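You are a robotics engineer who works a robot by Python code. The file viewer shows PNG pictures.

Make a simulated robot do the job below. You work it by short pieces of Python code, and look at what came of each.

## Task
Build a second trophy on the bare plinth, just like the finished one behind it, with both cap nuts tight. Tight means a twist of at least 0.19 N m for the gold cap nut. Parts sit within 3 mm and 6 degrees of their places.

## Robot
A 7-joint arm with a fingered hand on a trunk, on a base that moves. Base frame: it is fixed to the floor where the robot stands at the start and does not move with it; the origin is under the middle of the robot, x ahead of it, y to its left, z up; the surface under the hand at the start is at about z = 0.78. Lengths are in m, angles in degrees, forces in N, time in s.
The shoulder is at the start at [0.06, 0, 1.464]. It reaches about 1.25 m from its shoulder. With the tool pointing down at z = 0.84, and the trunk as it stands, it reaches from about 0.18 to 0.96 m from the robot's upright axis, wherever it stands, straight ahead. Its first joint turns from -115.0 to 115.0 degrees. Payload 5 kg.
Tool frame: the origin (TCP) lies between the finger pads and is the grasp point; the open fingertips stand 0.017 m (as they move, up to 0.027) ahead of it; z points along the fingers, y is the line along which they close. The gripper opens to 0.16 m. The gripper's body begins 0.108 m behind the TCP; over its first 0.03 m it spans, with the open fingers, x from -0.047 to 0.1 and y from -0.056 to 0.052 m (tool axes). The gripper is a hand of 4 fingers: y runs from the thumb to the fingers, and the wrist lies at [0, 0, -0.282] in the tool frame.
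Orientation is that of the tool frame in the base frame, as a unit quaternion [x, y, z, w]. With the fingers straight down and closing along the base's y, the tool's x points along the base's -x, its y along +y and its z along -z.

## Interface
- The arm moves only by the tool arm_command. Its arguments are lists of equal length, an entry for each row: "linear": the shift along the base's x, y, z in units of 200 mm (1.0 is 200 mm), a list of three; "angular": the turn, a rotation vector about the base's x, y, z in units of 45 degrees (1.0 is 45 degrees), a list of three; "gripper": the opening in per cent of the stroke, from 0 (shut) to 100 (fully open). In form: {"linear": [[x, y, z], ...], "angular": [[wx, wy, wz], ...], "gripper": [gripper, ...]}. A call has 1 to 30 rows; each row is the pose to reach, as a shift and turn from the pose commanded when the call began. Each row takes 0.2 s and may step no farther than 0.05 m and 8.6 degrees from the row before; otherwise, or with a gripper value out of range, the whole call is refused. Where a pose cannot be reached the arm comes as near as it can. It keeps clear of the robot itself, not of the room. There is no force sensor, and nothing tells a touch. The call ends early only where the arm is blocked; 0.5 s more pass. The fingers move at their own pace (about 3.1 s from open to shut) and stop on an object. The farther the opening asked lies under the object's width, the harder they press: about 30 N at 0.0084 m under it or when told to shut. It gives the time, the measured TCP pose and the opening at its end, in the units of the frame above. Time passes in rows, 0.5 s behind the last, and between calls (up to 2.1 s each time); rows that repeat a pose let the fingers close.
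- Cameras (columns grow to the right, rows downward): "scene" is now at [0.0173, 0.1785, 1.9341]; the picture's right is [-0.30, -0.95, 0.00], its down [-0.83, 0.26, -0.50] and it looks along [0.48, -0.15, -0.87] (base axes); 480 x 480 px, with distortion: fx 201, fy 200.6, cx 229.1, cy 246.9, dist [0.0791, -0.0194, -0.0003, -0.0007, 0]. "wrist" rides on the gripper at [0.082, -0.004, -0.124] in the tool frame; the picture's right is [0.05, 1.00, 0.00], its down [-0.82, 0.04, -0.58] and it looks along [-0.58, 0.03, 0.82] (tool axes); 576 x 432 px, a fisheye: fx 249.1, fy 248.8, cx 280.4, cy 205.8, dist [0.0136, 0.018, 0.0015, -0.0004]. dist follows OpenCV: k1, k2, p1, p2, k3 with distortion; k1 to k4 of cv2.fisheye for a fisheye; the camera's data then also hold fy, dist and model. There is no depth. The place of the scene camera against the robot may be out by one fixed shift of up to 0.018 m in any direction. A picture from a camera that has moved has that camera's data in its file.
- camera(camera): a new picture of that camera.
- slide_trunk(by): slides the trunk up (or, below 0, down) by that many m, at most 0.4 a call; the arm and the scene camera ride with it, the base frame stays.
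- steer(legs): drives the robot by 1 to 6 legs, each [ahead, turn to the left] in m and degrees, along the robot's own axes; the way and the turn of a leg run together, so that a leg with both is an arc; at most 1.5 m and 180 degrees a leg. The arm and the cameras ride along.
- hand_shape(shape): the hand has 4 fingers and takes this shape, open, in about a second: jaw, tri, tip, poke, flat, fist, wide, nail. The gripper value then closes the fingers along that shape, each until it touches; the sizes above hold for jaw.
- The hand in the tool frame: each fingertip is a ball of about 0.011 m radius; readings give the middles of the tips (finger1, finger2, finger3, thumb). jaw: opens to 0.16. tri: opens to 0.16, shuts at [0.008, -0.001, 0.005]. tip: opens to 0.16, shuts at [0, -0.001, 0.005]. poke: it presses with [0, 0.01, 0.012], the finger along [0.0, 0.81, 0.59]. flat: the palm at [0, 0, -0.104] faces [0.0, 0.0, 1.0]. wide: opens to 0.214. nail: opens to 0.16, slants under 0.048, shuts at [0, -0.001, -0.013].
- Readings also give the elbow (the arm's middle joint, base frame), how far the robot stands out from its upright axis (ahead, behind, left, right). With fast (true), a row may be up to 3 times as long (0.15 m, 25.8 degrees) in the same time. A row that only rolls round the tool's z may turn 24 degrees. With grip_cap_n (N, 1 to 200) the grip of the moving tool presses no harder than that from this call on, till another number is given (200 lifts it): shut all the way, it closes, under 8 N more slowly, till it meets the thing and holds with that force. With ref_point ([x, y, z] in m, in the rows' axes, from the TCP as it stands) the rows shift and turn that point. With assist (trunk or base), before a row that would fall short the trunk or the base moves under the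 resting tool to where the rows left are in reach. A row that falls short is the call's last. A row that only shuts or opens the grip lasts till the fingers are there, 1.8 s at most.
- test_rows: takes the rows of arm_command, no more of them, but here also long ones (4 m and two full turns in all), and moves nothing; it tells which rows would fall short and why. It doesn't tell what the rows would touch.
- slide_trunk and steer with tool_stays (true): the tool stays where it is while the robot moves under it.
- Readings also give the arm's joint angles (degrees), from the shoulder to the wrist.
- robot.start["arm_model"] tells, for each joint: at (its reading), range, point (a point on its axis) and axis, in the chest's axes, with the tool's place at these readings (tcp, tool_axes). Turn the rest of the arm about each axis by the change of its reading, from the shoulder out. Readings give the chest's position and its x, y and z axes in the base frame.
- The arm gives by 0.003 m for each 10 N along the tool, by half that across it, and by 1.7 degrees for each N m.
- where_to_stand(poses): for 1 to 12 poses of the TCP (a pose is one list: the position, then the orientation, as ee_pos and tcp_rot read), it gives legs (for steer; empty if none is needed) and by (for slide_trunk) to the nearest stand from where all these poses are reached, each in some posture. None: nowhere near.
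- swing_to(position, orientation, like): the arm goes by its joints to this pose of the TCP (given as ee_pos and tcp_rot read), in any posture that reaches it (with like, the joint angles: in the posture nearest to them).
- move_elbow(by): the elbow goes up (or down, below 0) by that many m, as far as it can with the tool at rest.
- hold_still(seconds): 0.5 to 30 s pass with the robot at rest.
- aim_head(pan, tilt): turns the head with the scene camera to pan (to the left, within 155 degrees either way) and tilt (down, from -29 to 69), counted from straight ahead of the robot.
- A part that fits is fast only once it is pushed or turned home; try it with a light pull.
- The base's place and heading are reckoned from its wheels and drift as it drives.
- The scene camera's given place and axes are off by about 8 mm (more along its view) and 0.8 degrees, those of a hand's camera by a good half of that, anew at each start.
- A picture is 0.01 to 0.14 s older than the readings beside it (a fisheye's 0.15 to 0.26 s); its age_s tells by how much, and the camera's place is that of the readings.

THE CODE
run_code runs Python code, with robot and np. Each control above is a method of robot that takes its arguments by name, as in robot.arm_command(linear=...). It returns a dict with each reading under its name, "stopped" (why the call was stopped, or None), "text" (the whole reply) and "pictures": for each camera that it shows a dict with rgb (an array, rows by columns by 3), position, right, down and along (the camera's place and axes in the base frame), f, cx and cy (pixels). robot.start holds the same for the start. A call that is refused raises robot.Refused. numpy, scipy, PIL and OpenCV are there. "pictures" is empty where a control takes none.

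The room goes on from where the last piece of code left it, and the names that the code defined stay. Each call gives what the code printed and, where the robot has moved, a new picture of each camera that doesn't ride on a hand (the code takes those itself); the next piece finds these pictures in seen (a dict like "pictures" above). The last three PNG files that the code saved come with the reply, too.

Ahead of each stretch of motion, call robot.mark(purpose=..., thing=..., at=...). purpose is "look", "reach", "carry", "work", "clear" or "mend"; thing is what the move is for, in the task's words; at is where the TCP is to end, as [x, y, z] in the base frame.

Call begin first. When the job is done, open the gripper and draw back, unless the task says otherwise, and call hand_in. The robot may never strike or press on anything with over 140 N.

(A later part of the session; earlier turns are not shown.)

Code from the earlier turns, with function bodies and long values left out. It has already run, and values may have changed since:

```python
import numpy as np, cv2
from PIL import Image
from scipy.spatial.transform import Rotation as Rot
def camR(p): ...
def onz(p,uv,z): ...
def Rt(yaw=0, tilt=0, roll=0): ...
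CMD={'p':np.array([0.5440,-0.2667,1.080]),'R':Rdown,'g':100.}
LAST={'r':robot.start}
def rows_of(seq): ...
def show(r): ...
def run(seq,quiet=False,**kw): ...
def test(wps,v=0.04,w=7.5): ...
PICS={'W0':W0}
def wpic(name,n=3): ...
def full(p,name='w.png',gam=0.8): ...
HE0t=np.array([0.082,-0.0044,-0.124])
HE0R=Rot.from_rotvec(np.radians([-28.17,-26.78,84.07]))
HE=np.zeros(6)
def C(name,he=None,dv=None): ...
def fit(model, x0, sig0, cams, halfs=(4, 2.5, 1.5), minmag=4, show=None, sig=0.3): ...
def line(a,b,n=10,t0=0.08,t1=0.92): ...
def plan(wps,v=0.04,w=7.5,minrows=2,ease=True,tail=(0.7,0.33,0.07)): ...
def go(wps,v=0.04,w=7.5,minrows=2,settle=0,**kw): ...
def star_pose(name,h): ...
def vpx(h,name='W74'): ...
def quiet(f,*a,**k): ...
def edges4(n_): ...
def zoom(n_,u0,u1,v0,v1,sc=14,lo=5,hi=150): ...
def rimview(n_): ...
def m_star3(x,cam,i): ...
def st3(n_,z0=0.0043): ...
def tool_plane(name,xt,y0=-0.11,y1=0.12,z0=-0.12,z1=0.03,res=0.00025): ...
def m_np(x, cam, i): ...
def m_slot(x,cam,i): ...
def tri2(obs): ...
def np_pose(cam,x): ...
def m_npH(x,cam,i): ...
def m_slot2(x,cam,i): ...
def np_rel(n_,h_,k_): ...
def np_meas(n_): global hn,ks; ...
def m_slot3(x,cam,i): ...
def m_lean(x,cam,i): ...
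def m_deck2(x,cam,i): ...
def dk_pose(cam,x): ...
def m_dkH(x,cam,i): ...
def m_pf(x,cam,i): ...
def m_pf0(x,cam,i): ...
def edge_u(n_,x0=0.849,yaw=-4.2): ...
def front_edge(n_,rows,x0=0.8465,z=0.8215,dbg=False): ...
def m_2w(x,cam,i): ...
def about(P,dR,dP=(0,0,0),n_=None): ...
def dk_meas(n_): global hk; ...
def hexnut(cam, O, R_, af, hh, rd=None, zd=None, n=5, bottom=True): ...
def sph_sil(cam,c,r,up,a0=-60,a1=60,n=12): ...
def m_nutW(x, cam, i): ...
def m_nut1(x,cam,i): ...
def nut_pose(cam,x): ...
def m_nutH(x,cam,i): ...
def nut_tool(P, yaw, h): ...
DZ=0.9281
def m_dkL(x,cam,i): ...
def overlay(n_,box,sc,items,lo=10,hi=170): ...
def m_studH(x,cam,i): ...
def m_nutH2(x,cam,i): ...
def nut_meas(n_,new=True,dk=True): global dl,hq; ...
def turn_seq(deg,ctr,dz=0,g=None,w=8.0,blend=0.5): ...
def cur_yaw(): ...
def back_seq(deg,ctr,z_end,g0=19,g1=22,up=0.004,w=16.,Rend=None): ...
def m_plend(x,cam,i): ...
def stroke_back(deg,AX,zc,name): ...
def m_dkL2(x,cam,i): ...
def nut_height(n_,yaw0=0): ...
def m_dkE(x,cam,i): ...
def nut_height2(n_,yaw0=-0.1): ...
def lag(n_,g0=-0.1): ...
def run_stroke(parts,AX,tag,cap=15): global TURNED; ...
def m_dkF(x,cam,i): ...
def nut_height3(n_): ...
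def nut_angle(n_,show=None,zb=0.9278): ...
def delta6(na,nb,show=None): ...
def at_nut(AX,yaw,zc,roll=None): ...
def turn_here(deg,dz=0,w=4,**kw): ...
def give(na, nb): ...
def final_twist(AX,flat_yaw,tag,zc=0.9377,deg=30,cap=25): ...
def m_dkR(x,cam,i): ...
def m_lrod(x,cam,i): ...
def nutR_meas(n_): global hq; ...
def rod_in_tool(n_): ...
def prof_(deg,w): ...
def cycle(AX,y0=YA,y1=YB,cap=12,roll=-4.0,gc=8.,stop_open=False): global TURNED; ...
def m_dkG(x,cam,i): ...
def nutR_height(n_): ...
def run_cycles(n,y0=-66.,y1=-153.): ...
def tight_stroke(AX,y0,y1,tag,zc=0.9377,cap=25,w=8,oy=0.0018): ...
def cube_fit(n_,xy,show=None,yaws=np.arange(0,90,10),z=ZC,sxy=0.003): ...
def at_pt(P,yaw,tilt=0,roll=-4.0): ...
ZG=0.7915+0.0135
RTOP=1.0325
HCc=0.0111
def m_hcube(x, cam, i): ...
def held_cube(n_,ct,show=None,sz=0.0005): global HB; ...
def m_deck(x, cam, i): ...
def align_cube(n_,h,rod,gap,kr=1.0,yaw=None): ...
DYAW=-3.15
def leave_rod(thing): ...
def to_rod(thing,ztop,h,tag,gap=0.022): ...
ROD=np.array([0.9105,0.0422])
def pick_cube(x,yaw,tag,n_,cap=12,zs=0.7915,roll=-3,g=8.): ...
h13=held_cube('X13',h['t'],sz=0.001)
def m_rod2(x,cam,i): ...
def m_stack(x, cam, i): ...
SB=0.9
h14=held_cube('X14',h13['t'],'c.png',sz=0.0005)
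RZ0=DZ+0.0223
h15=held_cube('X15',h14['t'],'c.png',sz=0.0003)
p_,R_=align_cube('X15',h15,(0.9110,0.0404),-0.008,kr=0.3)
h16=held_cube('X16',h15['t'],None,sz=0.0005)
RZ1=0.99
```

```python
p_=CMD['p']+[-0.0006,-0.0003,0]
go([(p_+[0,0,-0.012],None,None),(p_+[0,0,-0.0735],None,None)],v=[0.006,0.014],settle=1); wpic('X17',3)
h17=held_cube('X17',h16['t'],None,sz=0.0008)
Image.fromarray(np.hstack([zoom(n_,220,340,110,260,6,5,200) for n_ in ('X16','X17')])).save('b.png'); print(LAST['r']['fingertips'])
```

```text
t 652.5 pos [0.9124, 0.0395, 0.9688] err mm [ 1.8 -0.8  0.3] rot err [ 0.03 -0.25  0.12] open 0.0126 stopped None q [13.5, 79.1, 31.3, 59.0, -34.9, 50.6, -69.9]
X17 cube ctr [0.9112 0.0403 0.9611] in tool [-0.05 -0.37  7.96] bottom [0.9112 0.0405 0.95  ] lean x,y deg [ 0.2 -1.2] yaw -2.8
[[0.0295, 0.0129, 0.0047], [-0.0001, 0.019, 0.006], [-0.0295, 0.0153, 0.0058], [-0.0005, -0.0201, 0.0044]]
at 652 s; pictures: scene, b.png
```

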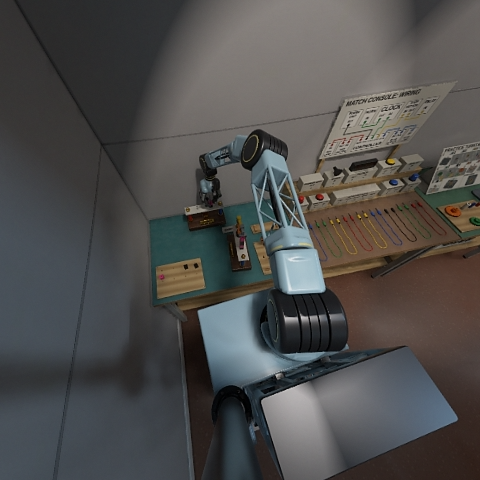

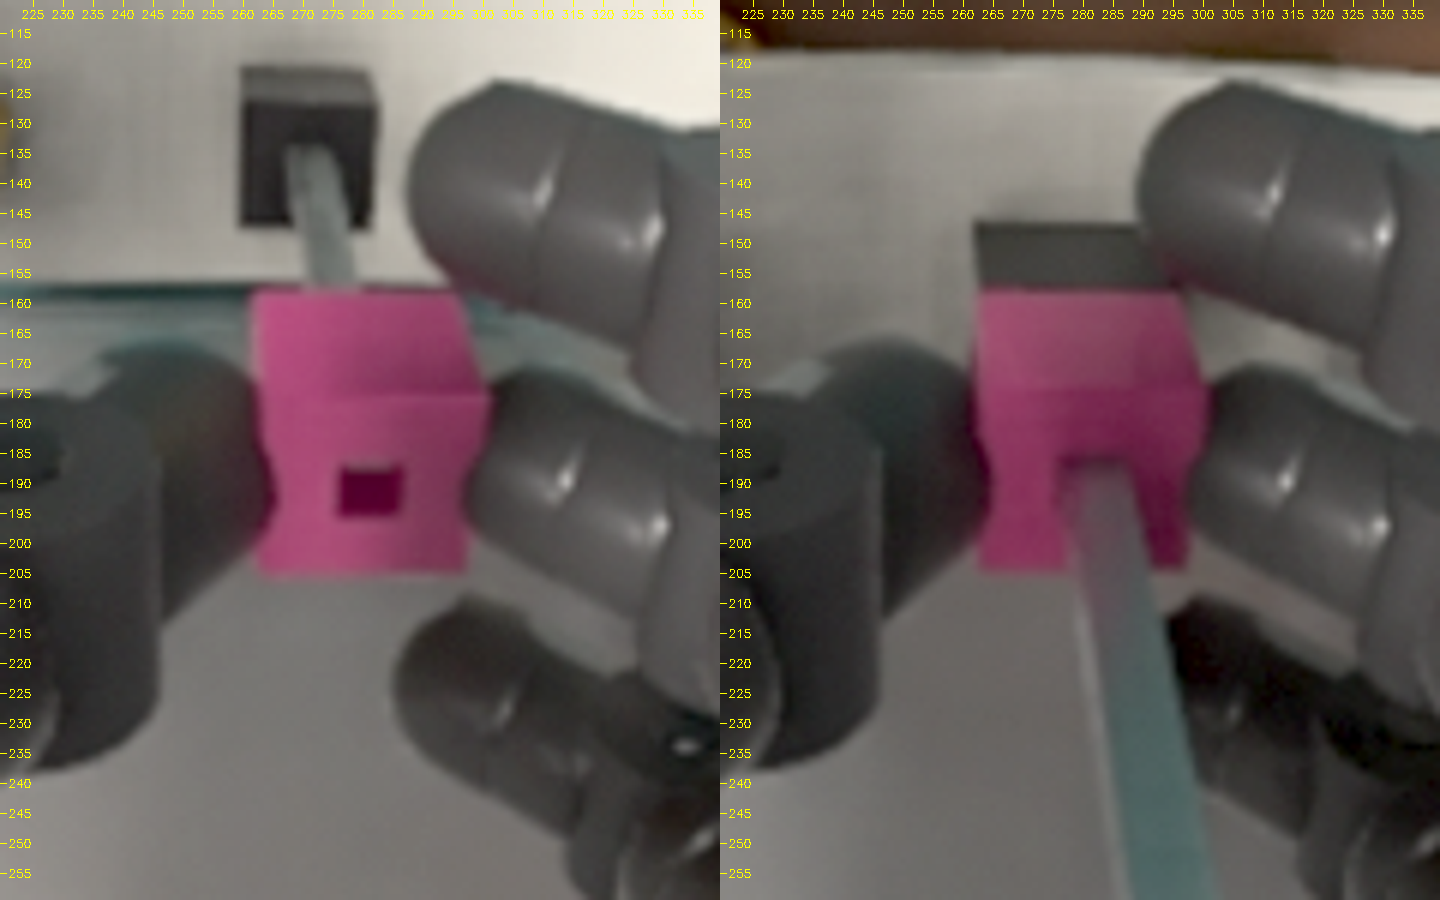

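```python
def tips_overlay(n_,box=(220,340,110,260),sc=6):
    cam=C(n_); items=[]
    for t in PICS[n_]['r']['fingertips']:
        c=cam['ttool']+cam['Rtool'].apply(t); d=c-cam['position']; L=np.linalg.norm(d); d/=L; a=np.cross(d,[0,0,1]); a/=np.linalg.norm(a); b=np.cross(d,a); th=np.linspace(0,2*np.pi,40)
        items.append((c+0.011*(np.outer(np.cos(th),a)+np.outer(np.sin(th),b)),(0,255,0))); items.append((c[None],(255,0,0)))
    return overlay(n_,box,sc,items)
Image.fromarray(np.hstack([tips_overlay('X17'),tips_overlay('X10')])).save('a.png'); print(HE)
```

```text
[-0.002  -0.0006 -0.0061 -0.0101 -0.0084  0.0016]
at 652 s; pictures: a.png
```

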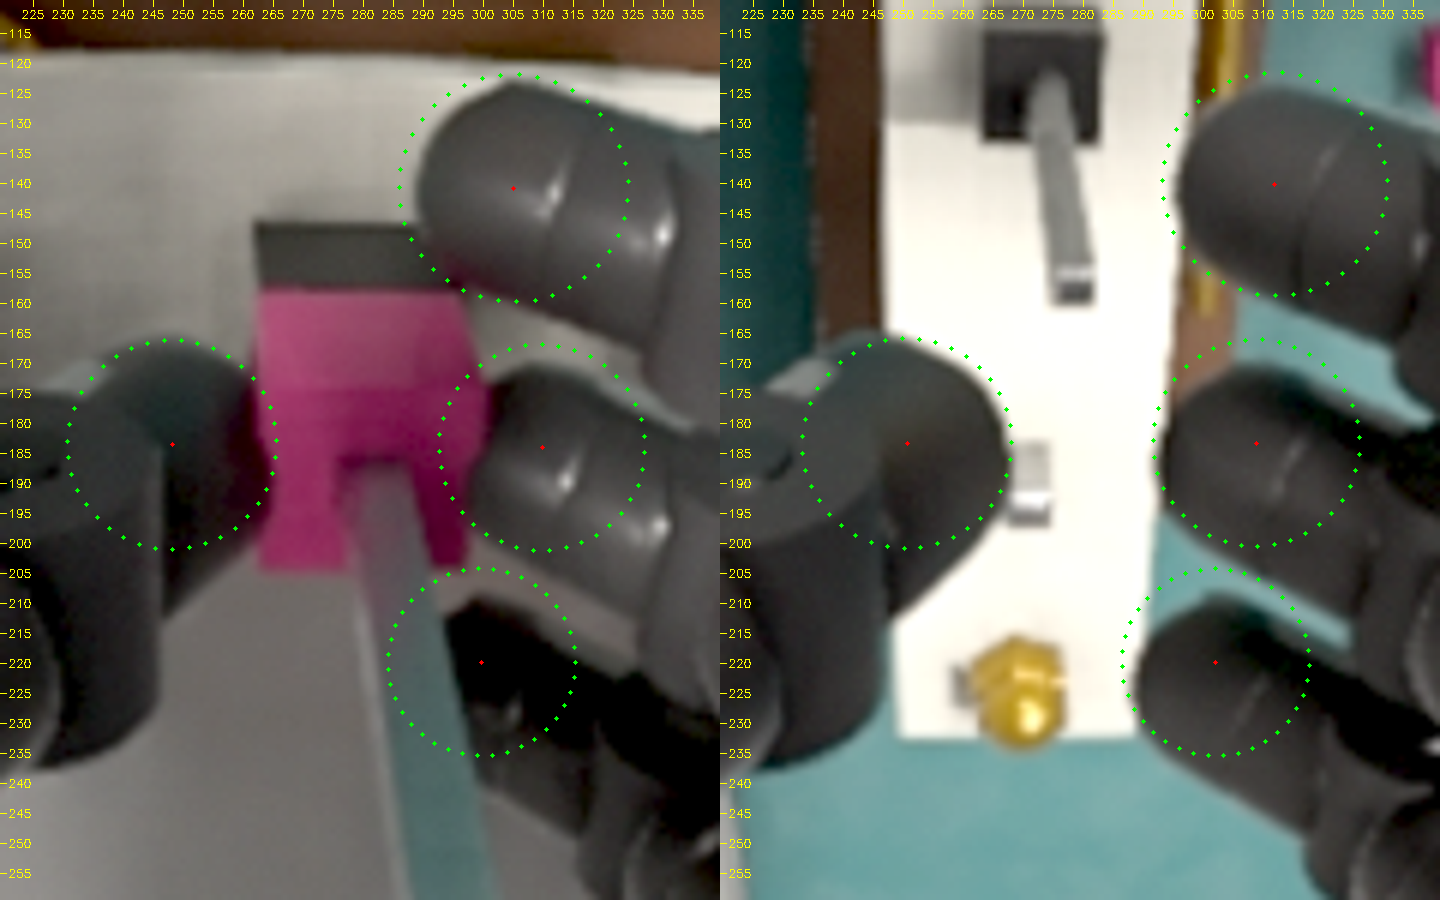

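```python
def leave_rod(thing,yaw):
    robot.mark(purpose='clear',thing=thing,at=[0.90,0.045,1.075])
    p0=CMD['p'].copy(); seq=[(p0,CMD['R'],19.)]*2; CMDs=dict(CMD); CMD['g']=19.
    seq+=plan([(np.r_[p0[:2],1.056],None,21),((0.895,0.05,1.078),Rt(yaw,0,-3),22)],v=[0.035,0.03]); CMD.update(CMDs); return run(seq)
leave_rod('pink cube',3); wpic('X18',2)
print(onz(C('X9'),np.array([[243.5,145.]]),0.7975), quiet(cube_fit,'X9',(0.5911,0.2924),None,yaws=[3]))
robot.mark(purpose='reach',thing='black cube',at=[0.591,0.292,0.81])
p1,R1=at_pt([0.5911,0.2915,ZG+0.04],93,0,-3)
go([((0.82,0.12,1.075),Rt(25,0,-3),22),((0.66,0.25,0.96),Rt(75,0,-3),22),(p1,R1,21)],v=0.045,w=8.2,settle=2)
wpic('X19',3); x=cube_fit('X19',(0.5911,0.2924),'c.png',yaws=[-4,3,10]); full(PICS['X19'],'b.png'); Image.fromarray(zoom('X18',220,340,60,200,6,5,200)).save('a.png')
```

```text
t 655.5 pos [0.8955, 0.0492, 1.0792] err mm [ 0.5 -0.8  1.2] rot err [-0.13 -0.08  0.09] open 0.0334 stopped None q [15.3, 68.5, 33.6, 68.7, -36.3, 52.9, -70.7]
[[0.6082 0.3022 0.7975]] [0.5917 0.2918 0.8139 2.9985 0.0111 0.0033]
t 659.0 pos [0.5917, 0.2929, 0.8502] err mm [ 0.8  1.4 -0.1] rot err [ 0.08 -0.24 -0.16] open 0.0325 stopped None q [-3.6, 77.4, 30.6, 98.0, -73.1, 30.7, -99.8]
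fit [0.59212, 0.2923, 0.81389, 2.69918, 0.01105, 0.00332] sd [0.00013, 0.00012, 0.0001, 0.91779, 7e-05, 9e-05] n 40 med 0.18
at 659 s; pictures: scene, c.png, b.png, a.png
```

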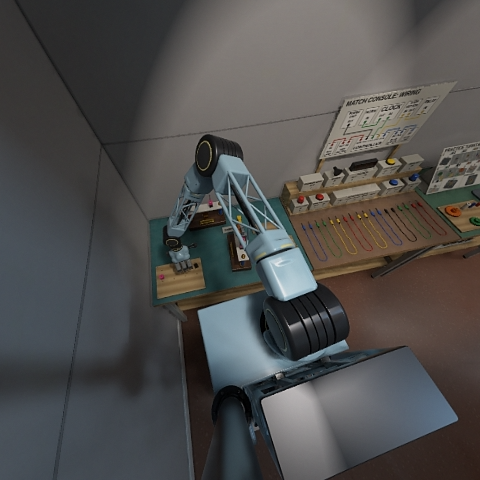

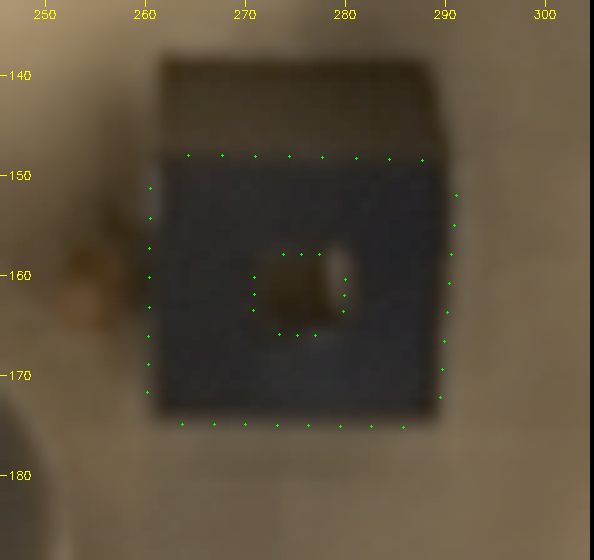

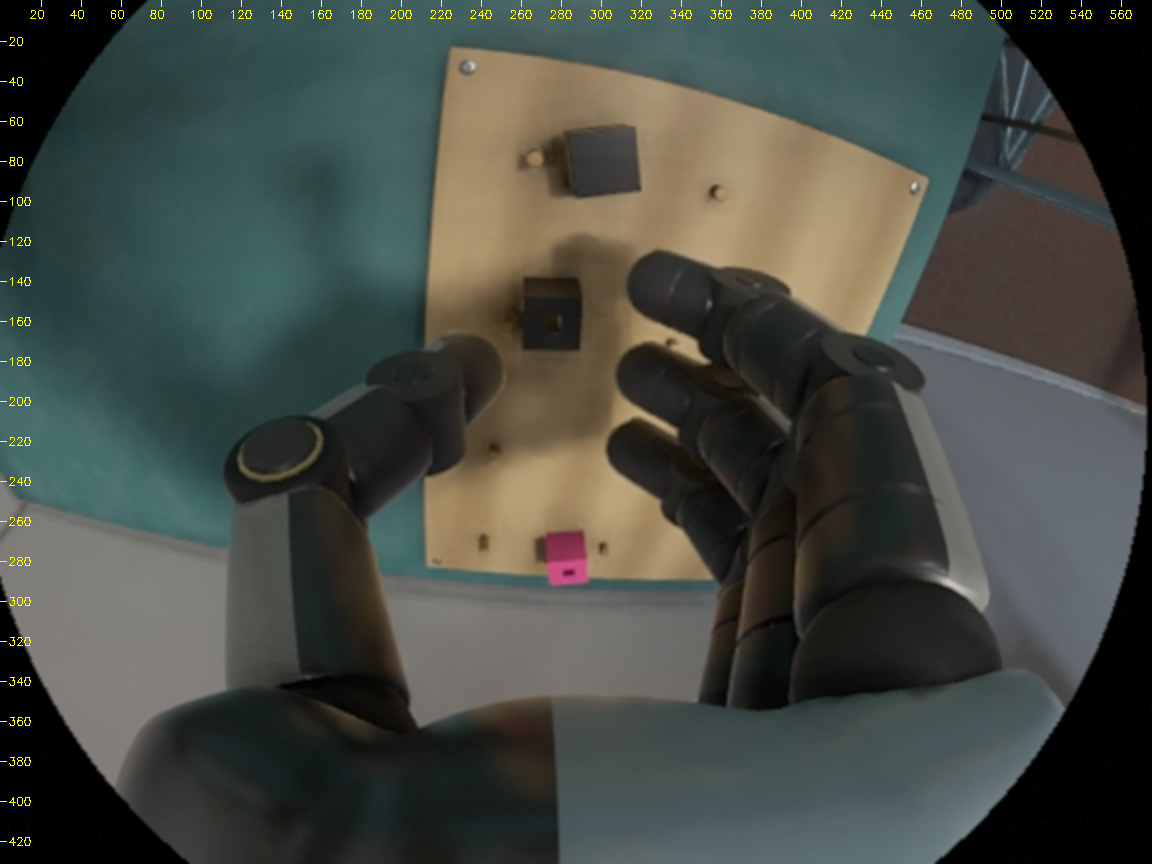

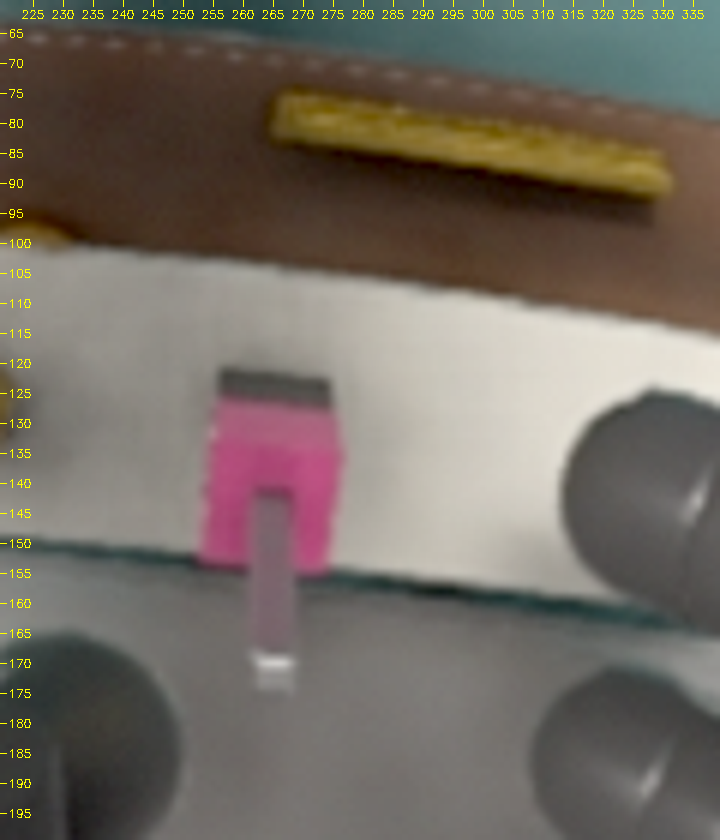

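```python
h=pick_cube(x+[0,-0.0005,0,0,0,0],92.7,'X20','X19',zs=0.7915) if False else None
def pick_cube(x,yaw,tag,n_,cap=12,zs=0.7915,roll=-3,g=8.,dz=0.):
    p_,R_=at_pt([x[0],x[1],zs+0.0117+dz],yaw,0,roll); e=CMD['p']-C(n_)['ttool']; p_=p_+0.6*e*[1,1,0]
    seq=plan([(p_,R_,20)],v=0.015)+[(p_,R_,g)]*4
    r=run(seq,grip_cap_n=cap); print(r['fingertips']); wpic(tag,3)
    cam=C(tag); xg=quiet(cube_fit,tag,x[:2],None,yaws=[yaw],z=zs+0.0224); ct=cam['Rtool'].inv().apply(np.array([xg[0],xg[1],zs+0.0224-HCc])-cam['ttool'])
    return held_cube(tag,ct,sz=0.0001)
h=pick_cube(x+[0,-0.0005,0,0,0,0],92.7,'X20','X19',dz=0.001)
Image.fromarray(zoom('X20',220,340,90,230,7,5,200)).save('a.png')
def to_rod(thing,ztop,h,tag,gap=0.022):
    robot.mark(purpose='carry',thing=thing,at=[0.911,0.040,ztop+0.019])
    t=h['t']*[1,0,1]+[0,0,0.0008]; R_=Rt(90+DYAW,0,-3.5); p_=np.array([ROD[0],ROD[1],RTOP+gap+HCc])-R_.apply(t); y0=cur_yaw()
    go([(CMD['p']+[0,0,0.03],None,None),((0.70,0.22,0.93),Rt(y0+0.4*(87-y0),0,-3),None),((0.83,0.10,1.07),Rt(y0+0.85*(87-y0),0,-3.5),None),(p_,R_,None)],v=[0.015,0.033,0.033,0.028],settle=2)
    wpic(tag,4); print(LAST['r']['fingertips']); return held_cube(tag,t,'c.png',sz=0.0005)
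ROD=np.array([0.9103,0.0420])
if 0.012<LAST['r']['opening']<0.022:
    h21=to_rod('black cube',DZ+0.0446,h,'X21')
    RZ0=DZ+0.0446; RZ1=1.025
    xs=fit(m_stack,[0.9100,0.041,DYAW],[.003,.003,2],[C('X21')],halfs=(3,2,1.2),minmag=2)
    xd=fit(m_deck,[0.9104,0.041,DYAW],[.003,.003,2],[C('X21')],halfs=(3,2,1.2),minmag=2)
    Image.fromarray(zoom('X21',230,330,90,220,7,5,200)).save('b.png')
```

```text
t 661.7 pos [0.5929, 0.291, 0.8109] err mm [ 0.9 -0.5  1.4] rot err [ 0.08 -0.24  0.05] open 0.0176 stopped None q [-4.8, 81.2, 28.9, 94.4, -74.0, 29.3, -99.8]
[[0.0294, 0.0158, 0.0036], [-0.0001, 0.0219, 0.0074], [-0.03, 0.014, 0.0046], [0.0001, -0.0182, 0.0036]]
X20 cube ctr [0.5885 0.293  0.8028] in tool [-1.99  2.77  8.08] bottom [0.5896 0.293  0.7917] lean x,y deg [-5.6  0.1] yaw 3.4
t 665.7 pos [0.6358, 0.2641, 0.8939] err mm [-274.9  224.1 -180.6] rot err [ 0.11 -0.28 78.43] open 0.0152 stopped None q [11.4, 85.0, 50.3, 97.0, -88.8, 53.1, -172.3]
[[0.0289, 0.0146, 0.0033], [0.0005, 0.0205, 0.0061], [-0.03, 0.014, 0.0046], [0.0007, -0.0204, 0.0041]]
X21 cube ctr [0.6322 0.2635 0.8841] in tool [-2.43  1.2   9.27] bottom [0.6321 0.2635 0.873 ] lean x,y deg [ 0.8 -0. ] yaw -14.2
numpy/_core/fromnumeric.py:3860: RuntimeWarning: Mean of empty slice.
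  return _methods._mean(a, axis=axis, dtype=dtype,
numpy/_core/_methods.py:144: RuntimeWarning: invalid value encountered in scalar divide
  ret = ret.dtype.type(ret / rcount)
fit [0.91, 0.041, -3.15] sd [0.003, 0.003, 2.0] n 0 med nan
fit [0.9104, 0.041, -3.15] sd [0.003, 0.003, 2.0] n 0 med nan
at 666 s; pictures: scene, a.png, c.png, b.png
```

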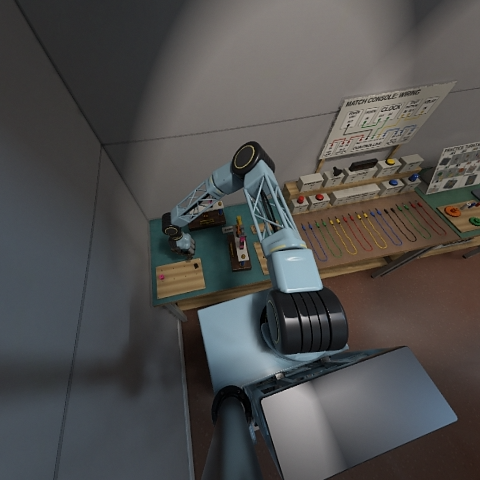

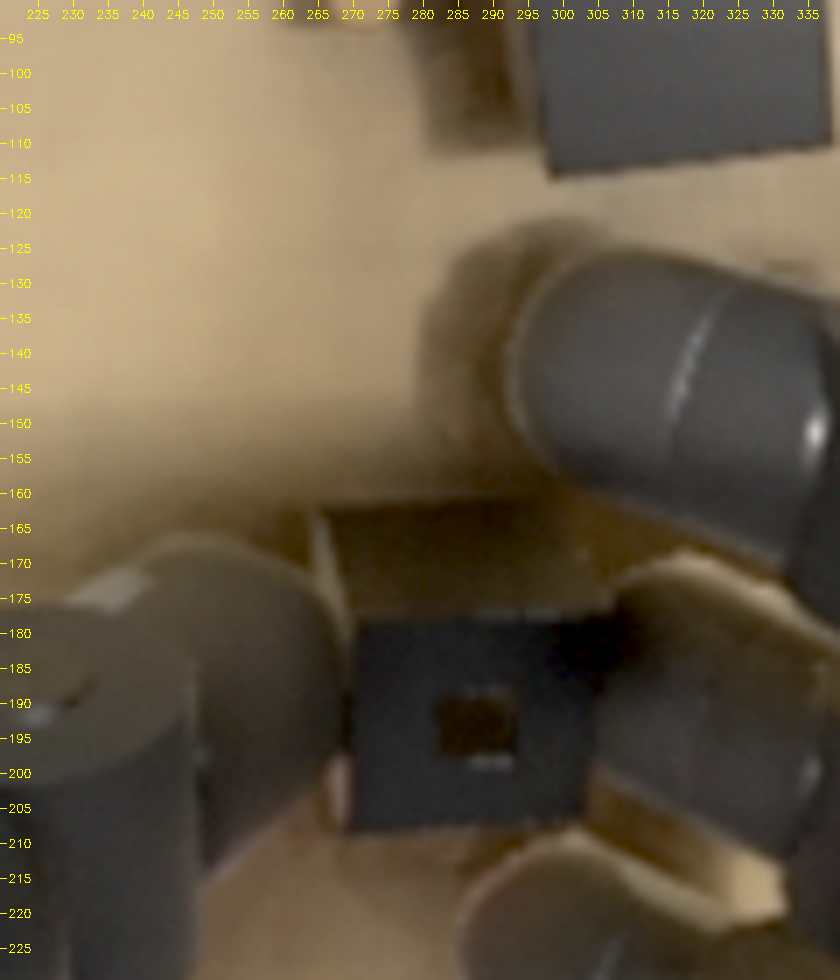

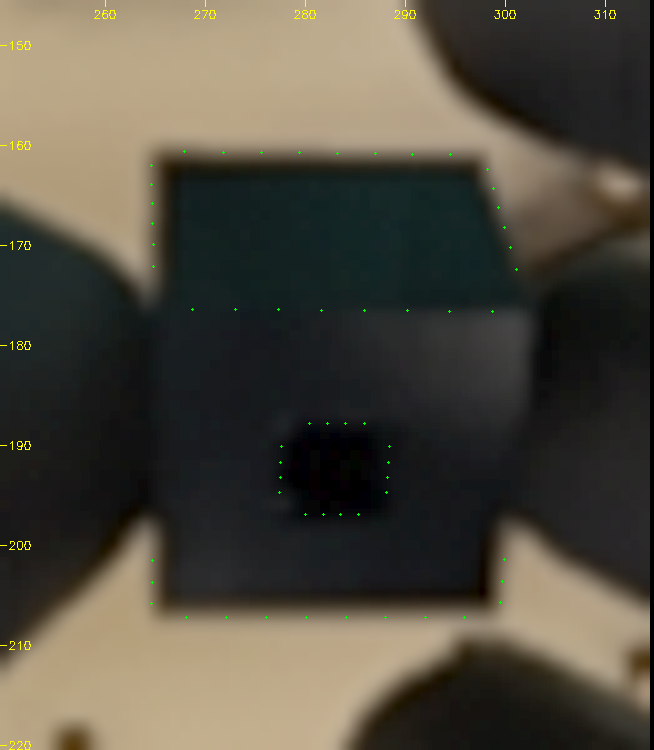

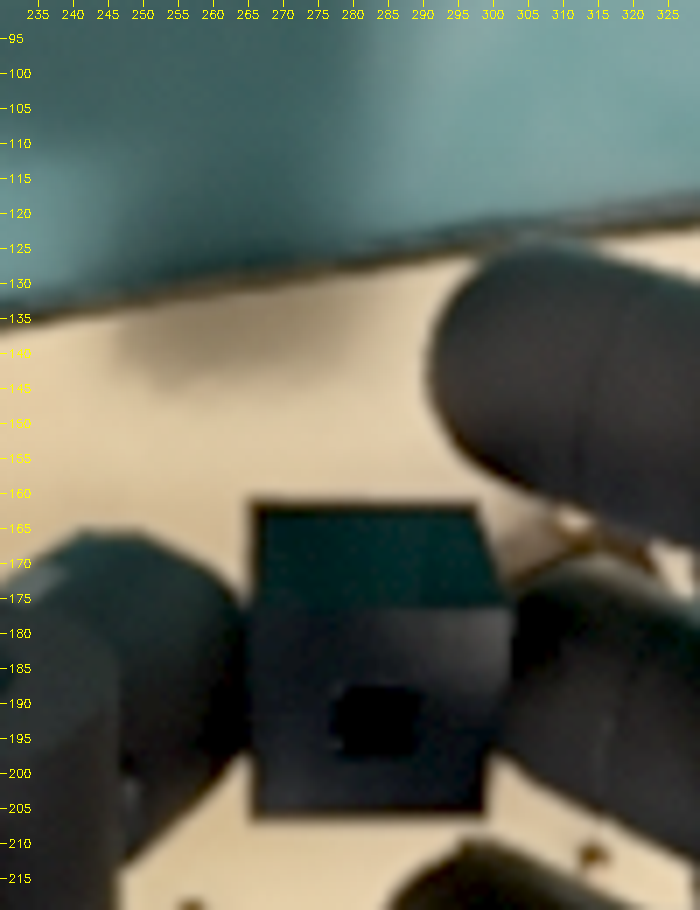

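```python
print(LAST['r']['text']); full(PICS['X21'],'a.png')
def cur_yaw():
    ex=CMD['R'].apply([0,1,0]); return (np.degrees(np.arctan2(ex[1],ex[0]))-90+190)%360-190
print(robot.test_rows(linear=[[0,0,0]],angular=[[0,0,0]],gripper=[8])['text'])
```

```text
time: 665.7
ee_pos: [0.6358, 0.2641, 0.8939]
tcp_rot: [0.991, -0.128, -0.003, 0.028]
opening: 0.0152
shape: jaw
fingertips: [[0.0289, 0.0146, 0.0033], [0.0005, 0.0205, 0.0061], [-0.03, 0.014, 0.0046], [0.0007, -0.0204, 0.0041]]
joint angles: [11.4, 85.0, 50.3, 97.0, -88.8, 53.1, -172.3]
elbow: [0.5558, -0.0679, 1.4698]
out of reach, approached as far as the arm can: row 1 (row 1: joint 7 at its end (1 is at the shoulder); short by 0.011 m and 5.0 degrees)
joints allow a turn about the tool's z of: [360.0, 0.0]
trunk travel left (down, up): [-0.809, 0.181]
robot x, y, heading: [-0.0012, -0.0003, -0.1]
stands out: [0.745, 0.31, 0.35, 0.35]
chest position: [-0.001, 0.0003, 1.4546]
chest axes: [[1.0, 0.0, -0.0002], [0.0, 1.0, -0.0001], [0.0002, 0.0001, 1.0]]
head pan, tilt: [-17.7, 60.0]
every row is in reach
fingertips at the last pose, as now bent (base frame): [[0.661, 0.242, 0.89], [0.63, 0.244, 0.888], [0.603, 0.258, 0.889], [0.64, 0.284, 0.888]]
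at 666 s; pictures: scene, a.png
```

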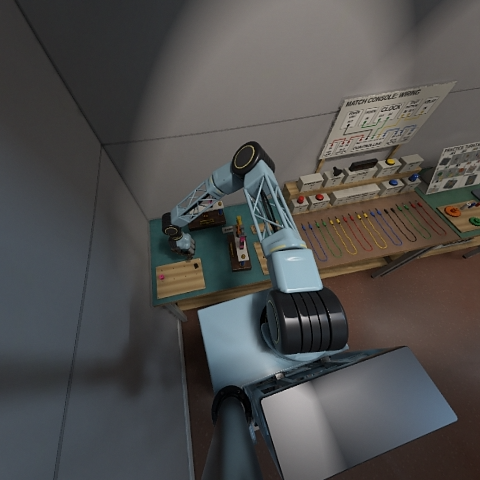

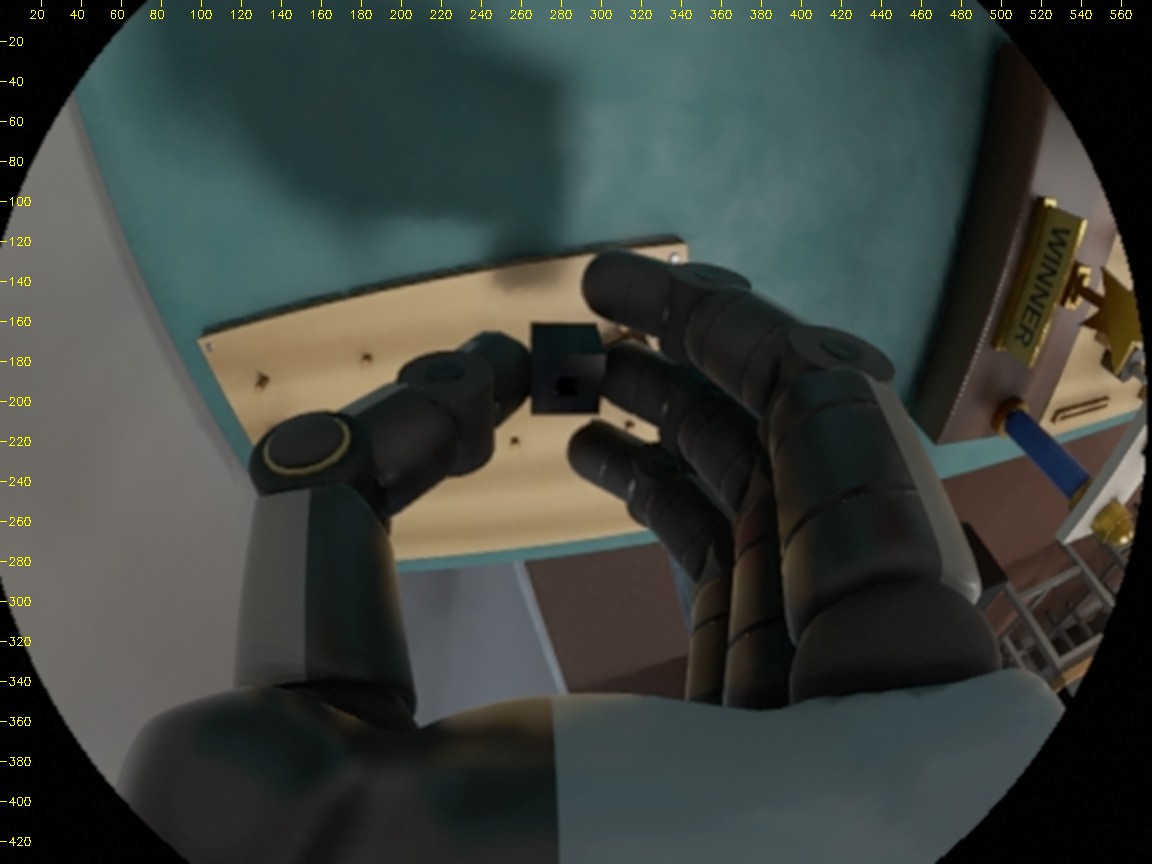

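```python
def resync(n_=None):
    r=LAST['r']; CMD['p']=np.array(r['ee_pos'])-[0,0,0.0007]; CMD['R']=Rot.from_quat(r['tcp_rot'])
    if n_:
        p=PICS[n_]; Ra=Rot.from_matrix(camR(p).T)*HE0R.inv(); ta=p['position']-Ra.apply(HE0t); CMD['p']=(CMD['p']+ta-[0,0,0.0007])/2; CMD['R']=Rot.concatenate([Ra,CMD['R']]).mean()
def run(seq,quiet=False,**kw):
    while seq:
        k=min(30,len(seq))
        while np.degrees((seq[k-1][1]*CMD['R'].inv()).magnitude())>175 or any(np.degrees((s[1]*CMD['R'].inv()).magnitude())>175 for s in seq[:k]): k-=1
        part,seq=seq[:k],seq[k:]
        r=robot.arm_command(**rows_of(part),**kw)
        CMD['p'],CMD['R'],CMD['g']=np.array(part[-1][0]),part[-1][1],part[-1][2]; LAST['r']=r
        if r['stopped'] or 'out of reach' in r['text']:
            print('STOPPED',r['text']); show(r); resync(); raise RuntimeError('stopped')
    if not quiet: show(r)
    return r
resync('X21'); print(CMD['p'],cur_yaw())
t=h21['t']*[1,0.5,1]; R_=Rt(90+DYAW,0,-3.5); p_=np.array([ROD[0],ROD[1],RTOP+0.022+HCc])-R_.apply(t)
wps=[((0.70,0.22,0.96),Rt(125,0,-3),None),((0.83,0.10,1.07),Rt(92,0,-3.5),None),(p_,R_,None)]
test(wps,v=0.033)
robot.mark(purpose='carry',thing='black cube',at=[0.911,0.040,DZ+0.0446+0.019])
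go(wps,v=0.033,settle=2); wpic('X22',4); print(LAST['r']['fingertips']); h22=held_cube('X22',t,'c.png',sz=0.0005)
RZ0=DZ+0.0446; RZ1=1.025
xs=fit(m_stack,[0.9100,0.041,DYAW],[.003,.003,2],[C('X22')],halfs=(3,2,1.2),minmag=2)
xd=fit(m_deck,[0.9104,0.041,DYAW],[.003,.003,2],[C('X22')],halfs=(3,2,1.2),minmag=2)
Image.fromarray(zoom('X22',230,330,90,220,7,5,200)).save('b.png')
```

```text
[0.635  0.2646 0.8926] 165.35730151657356
17 every row is in reach
fingertips at the last pose, as now bent (base frame): [[0.895, 0.01, 1.072], [0.891, 0.04, 1.071], [0.899, 0.07, 1.071], [0.932, 0.039, 1.07]]
t 669.7 pos [0.9106, 0.0408, 1.0744] err mm [-0.7  1.3 -0.4] rot err [ 0.15 -0.18  0.31] open 0.0152 stopped None q [21.4, 80.3, 56.9, 60.1, -61.3, 70.2, -147.5]
[[0.0289, 0.0146, 0.0033], [0.0005, 0.0205, 0.0061], [-0.03, 0.014, 0.0046], [0.0007, -0.0204, 0.0041]]
X22 cube ctr [0.9099 0.0432 1.0653] in tool [-2.44  1.09  9.43] bottom [0.9101 0.0433 1.0542] lean x,y deg [-0.8 -0.6] yaw -2.5
fit [0.9089, 0.04195, -3.05519] sd [9e-05, 0.00015, 0.957] n 62 med 0.18
fit [0.90878, 0.04204, -3.8424] sd [0.00022, 0.00018, 0.25809] n 36 med 0.10
at 670 s; pictures: scene, c.png, b.png
```

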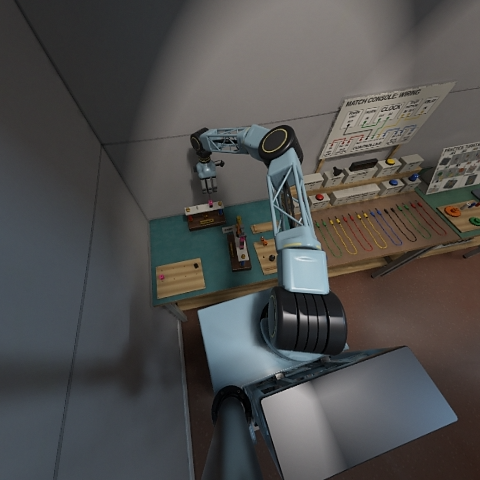

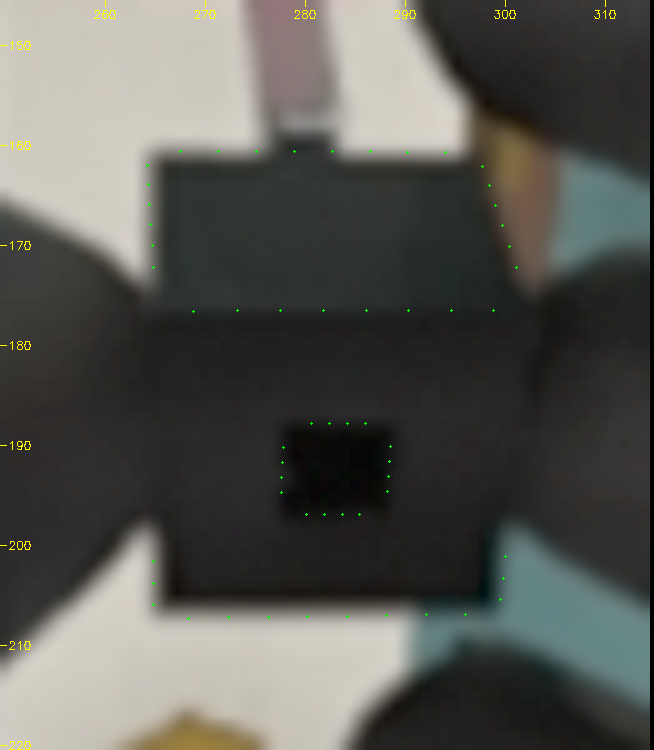

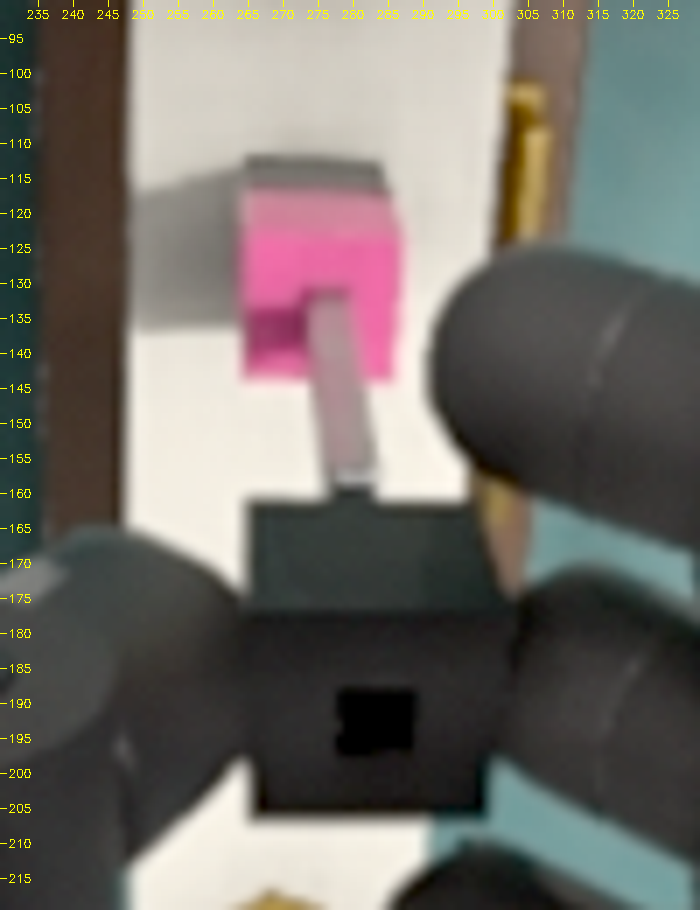

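```python
p_,R_=align_cube('X22',h22,(0.9089,0.0428),0.003,kr=0.5)
go([(p_,R_,None)],v=0.01,w=2,settle=1); wpic('X23',4)
h23=held_cube('X23',h22['t'],None,sz=0.0003); RZ1=1.005
xs=fit(m_stack,[0.9089,0.042,DYAW],[.003,.003,2],[C('X23')],halfs=(3,2,1.2),minmag=2,show='a.png')
xd=fit(m_deck,[0.9089,0.042,DYAW],[.003,.003,2],[C('X23')],halfs=(3,2,1.2),minmag=2)
```

```text
t 670.7 pos [0.9116, 0.0379, 1.0563] err mm [ 1.3 -1.2  0.2] rot err [-0.21 -0.55  0.67] open 0.0152 stopped None q [21.2, 81.8, 57.0, 59.5, -62.9, 70.0, -147.2]
X23 cube ctr [0.9098 0.0412 1.0471] in tool [-2.5   1.06  9.46] bottom [0.9099 0.0412 1.036 ] lean x,y deg [-0.9 -0.2] yaw -2.5
fit [0.91081, 0.03996, -2.83956] sd [0.0001, 0.00015, 0.99448] n 62 med 0.21
fit [0.91069, 0.0402, -3.37992] sd [0.0002, 0.00017, 0.22948] n 36 med 0.10
at 671 s; pictures: scene, a.png
```

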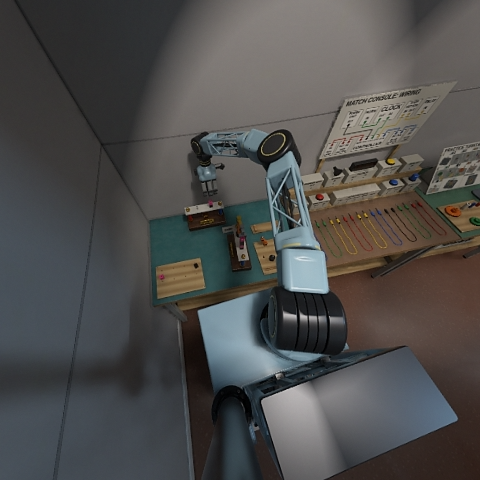

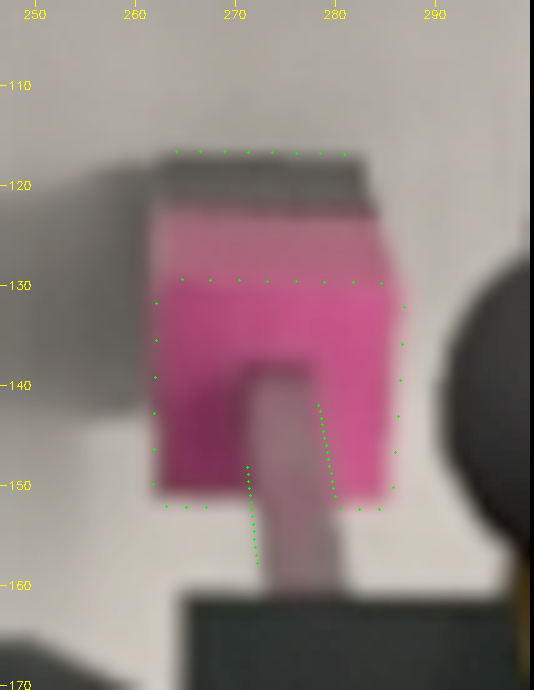

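```python
p_=CMD['p']+[0.0007,-0.0003,-0.0115]
go([(np.r_[p_[:2],CMD['p'][2]-0.001],None,None),(p_,None,None)],v=0.003,settle=1); wpic('X24',3)
h24=held_cube('X24',h23['t'],None,sz=0.0006)
ims=[zoom(n_,230,330,100,220,5,5,200) for n_ in ('X23','X24')]
d=h24['t']-h23['t']; ez=LAST['r']['ee_pos'][2]-CMD['p'][2]; print(d,ez)
if np.abs(d).max()<0.0018 and ez<0.002:
    sh=CMD['R'].apply(d*[1,1,0])*[1,1,0]; p_=CMD['p']+0.7*sh; dz=h24['bot'][2]-(DZ+0.0446)
    go([(p_+[0,0,-0.012],None,None),(p_+[0,0,-dz],None,None)],v=[0.006,0.014],settle=1); wpic('X25',3); h25=held_cube('X25',h24['t'],None,sz=0.0008); ims.append(zoom('X25',230,330,100,220,5,5,200))
Image.fromarray(np.hstack(ims)).save('b.png')
```

```text
t 672.7 pos [0.9122, 0.0396, 1.0457] err mm [1.2 0.8 1.1] rot err [-0.21 -0.55  0.67] open 0.0137 stopped None q [20.9, 82.6, 56.6, 58.9, -62.9, 69.4, -147.4]
X24 cube ctr [0.9093 0.0424 1.0358] in tool [-2.92  1.79  9.34] bottom [0.9099 0.0434 1.0248] lean x,y deg [-3.3 -4.9] yaw -2.6
[-0.0004  0.0007 -0.0001] 0.0010792991328296697
t 675.0 pos [0.9114, 0.0396, 0.9926] err mm [0.9 0.5 0. ] rot err [-0.13 -0.47  0.67] open 0.0136 stopped None q [19.6, 86.0, 54.4, 56.5, -63.4, 66.6, -148.1]
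X25 cube ctr [0.9097 0.0413 0.9835] in tool [-2.57  0.27  8.83] bottom [0.9104 0.0408 0.9724] lean x,y deg [-3.9  2.5] yaw -4.5
at 675 s; pictures: scene, b.png
```

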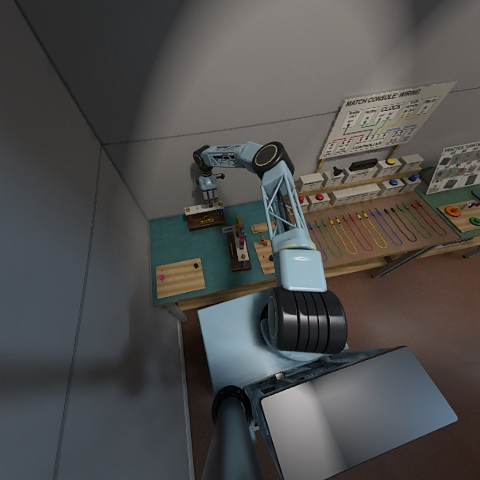

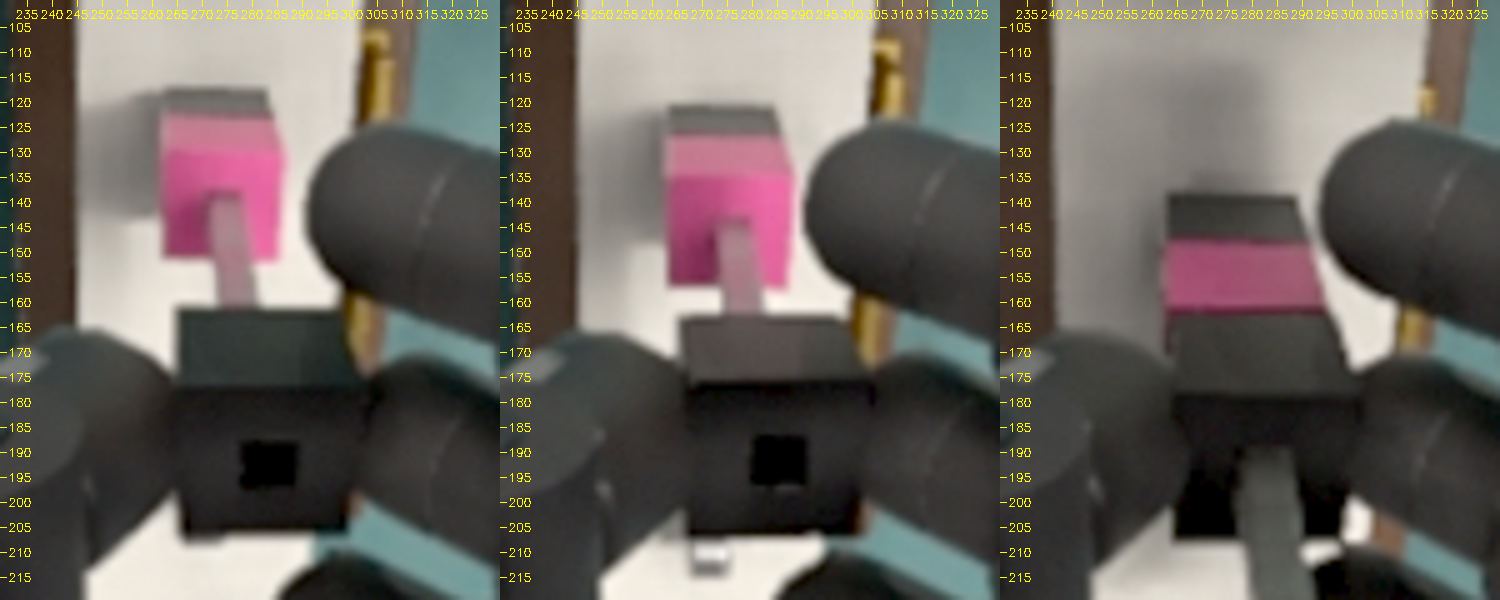

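```python
CMD['R']=Rot.from_rotvec(np.radians([-0.05,-0.35,0.45]))*CMD['R']; CMD['p']=CMD['p']+[0.0003,0.0003,-0.0003]
x1=cube_fit('X19',(0.580,0.232),None,yaws=[8,14,20]); x1b=cube_fit('X8b',(0.580,0.232),None,yaws=[8,14,20])
Image.fromarray(np.hstack([zoom('X19',250,330,50,110,8,5,230),zoom('X1',65,145,0,60,8,5,230)])).save('a.png')
for n_,uv in (('X19',(267.3,78.5)),('X8b',(221,40.5)),('X1',(82.5,45.5))): print(n_,np.round(onz(C(n_),np.array([uv]),0.7975)[0],4))
tri2([('X19',(267.3,78.5)),('X1',(82.5,45.5)),('W108',(89,77))])
A=32.5; YW=104.
for P,yw,tl in (((0.58,0.232,0.809),YW,-A),((0.565,0.335,0.809),87,A)):
    p_,R_=at_pt(P,yw,tl,-3); print(np.round(p_+R_.apply([0,0,-0.282]),3), robot.test_rows(**rows_of([(np.array([0.8,0.12,1.07]),Rt(90,0,-3),20),(p_+[0,0,0.08],R_,20),(p_,R_,20)]))['text'])
```

```text
fit [0.58063, 0.23143, 0.81391, 13.65009, 0.01123, 0.00335] sd [0.00013, 0.00014, 0.0001, 0.81218, 8e-05, 0.0001] n 33 med 0.15
fit [0.57932, 0.23196, 0.81389, 14.05924, 0.01104, 0.00334] sd [9e-05, 0.0001, 0.0001, 0.70075, 6e-05, 0.0001] n 34 med 0.15
X19 [0.6025 0.2341 0.7975]
X8b [0.6024 0.2336 0.7975]
X1 [0.6062 0.2303 0.7975]
[0.6026 0.2334 0.8037] [ 0.02 -0.04  0.15 -0.04 -0.17  0.09]
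[0.557 0.385 1.051] every row is in reach
fingertips at the last pose, as now bent (base frame): [[0.569, 0.203, 0.826], [0.561, 0.227, 0.809], [0.558, 0.252, 0.794], [0.598, 0.236, 0.81]]
[0.571 0.18  1.051] every row is in reach
fingertips at the last pose, as now bent (base frame): [[0.546, 0.31, 0.794], [0.546, 0.336, 0.809], [0.55, 0.361, 0.826], [0.584, 0.333, 0.81]]
at 675 s; pictures: scene, a.png
```

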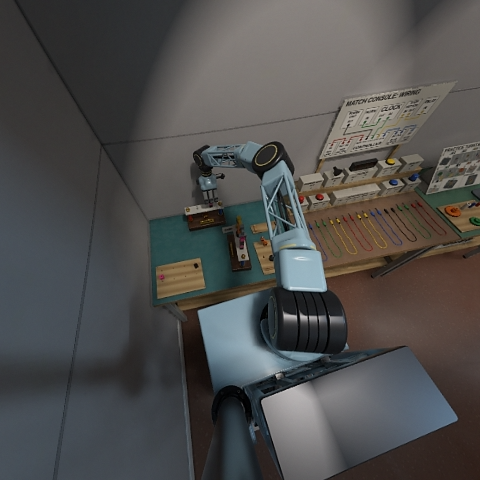

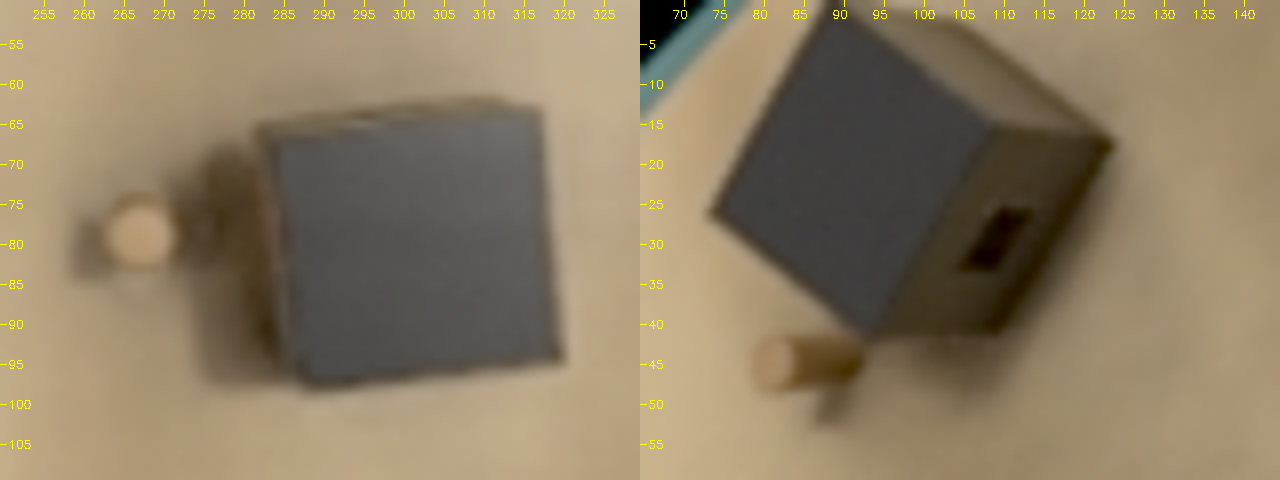

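```python
leave_rod('black cube',88); wpic('X26',2); print(LAST['r']['fingertips'])
TH=np.array([0,-0.0300,0.0040])
def thumb_pose(c,yawc,th_deg,d0=0.006,press=0.0,lift=0.0,phi0=12,phi1=-12,thmax=55):
    u=np.array([-np.sin(np.radians(yawc)),np.cos(np.radians(yawc)),0]); O=np.array([c[0],c[1],0.7916])+u*HCc
    th=np.radians(th_deg); tl=phi0+(phi1-phi0)*th_deg/thmax; d=d0+0.010*(th-np.radians(phi0-tl)); H=2*HCc+0.011-press+lift
    P=O+u*(-d*np.cos(th)+H*np.sin(th))+np.array([0,0,d*np.sin(th)+H*np.cos(th)]); R_=Rt(90+yawc,tl,-6)
    return P-R_.apply(TH),R_
robot.mark(purpose='mend',thing='black cube (lying on its side)',at=[0.553,0.23,0.83])
p1,R1=thumb_pose((0.580,0.2317),13.8,0,lift=0.015)
go([((0.82,0.13,1.07),Rt(90,0,-3),22),((0.64,0.225,0.94),Rt(100,8,-5),22),(p1,R1,22)],v=0.045,settle=2)
wpic('X27',4); full(PICS['X27'],'b.png'); print(LAST['r']['fingertips']); Image.fromarray(zoom('X26',220,340,60,200,6,5,200)).save('a.png')
```

```text
t 677.8 pos [0.8949, 0.0498, 1.0786] err mm [-0.1 -0.2  0.6] rot err [ 0.02 -0.   -0.27] open 0.0333 stopped None q [22.8, 79.2, 57.8, 65.0, -62.9, 69.1, -144.6]
[[0.0308, 0.0277, 0.0054], [0.0002, 0.0287, 0.0064], [-0.0296, 0.027, 0.007], [-0.0002, -0.0297, 0.004]]
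t 680.8 pos [0.5508, 0.2285, 0.8447] err mm [ 0.2  0.3 -2.1] rot err [-0.1   0.18 -0.18] open 0.0337 stopped None q [20.5, 87.5, 45.2, 104.9, -85.7, 37.4, -117.9]
[[0.0308, 0.0277, 0.0054], [0.0002, 0.0287, 0.0064], [-0.0296, 0.027, 0.007], [-0.0002, -0.0297, 0.004]]
at 681 s; pictures: scene, b.png, a.png
```

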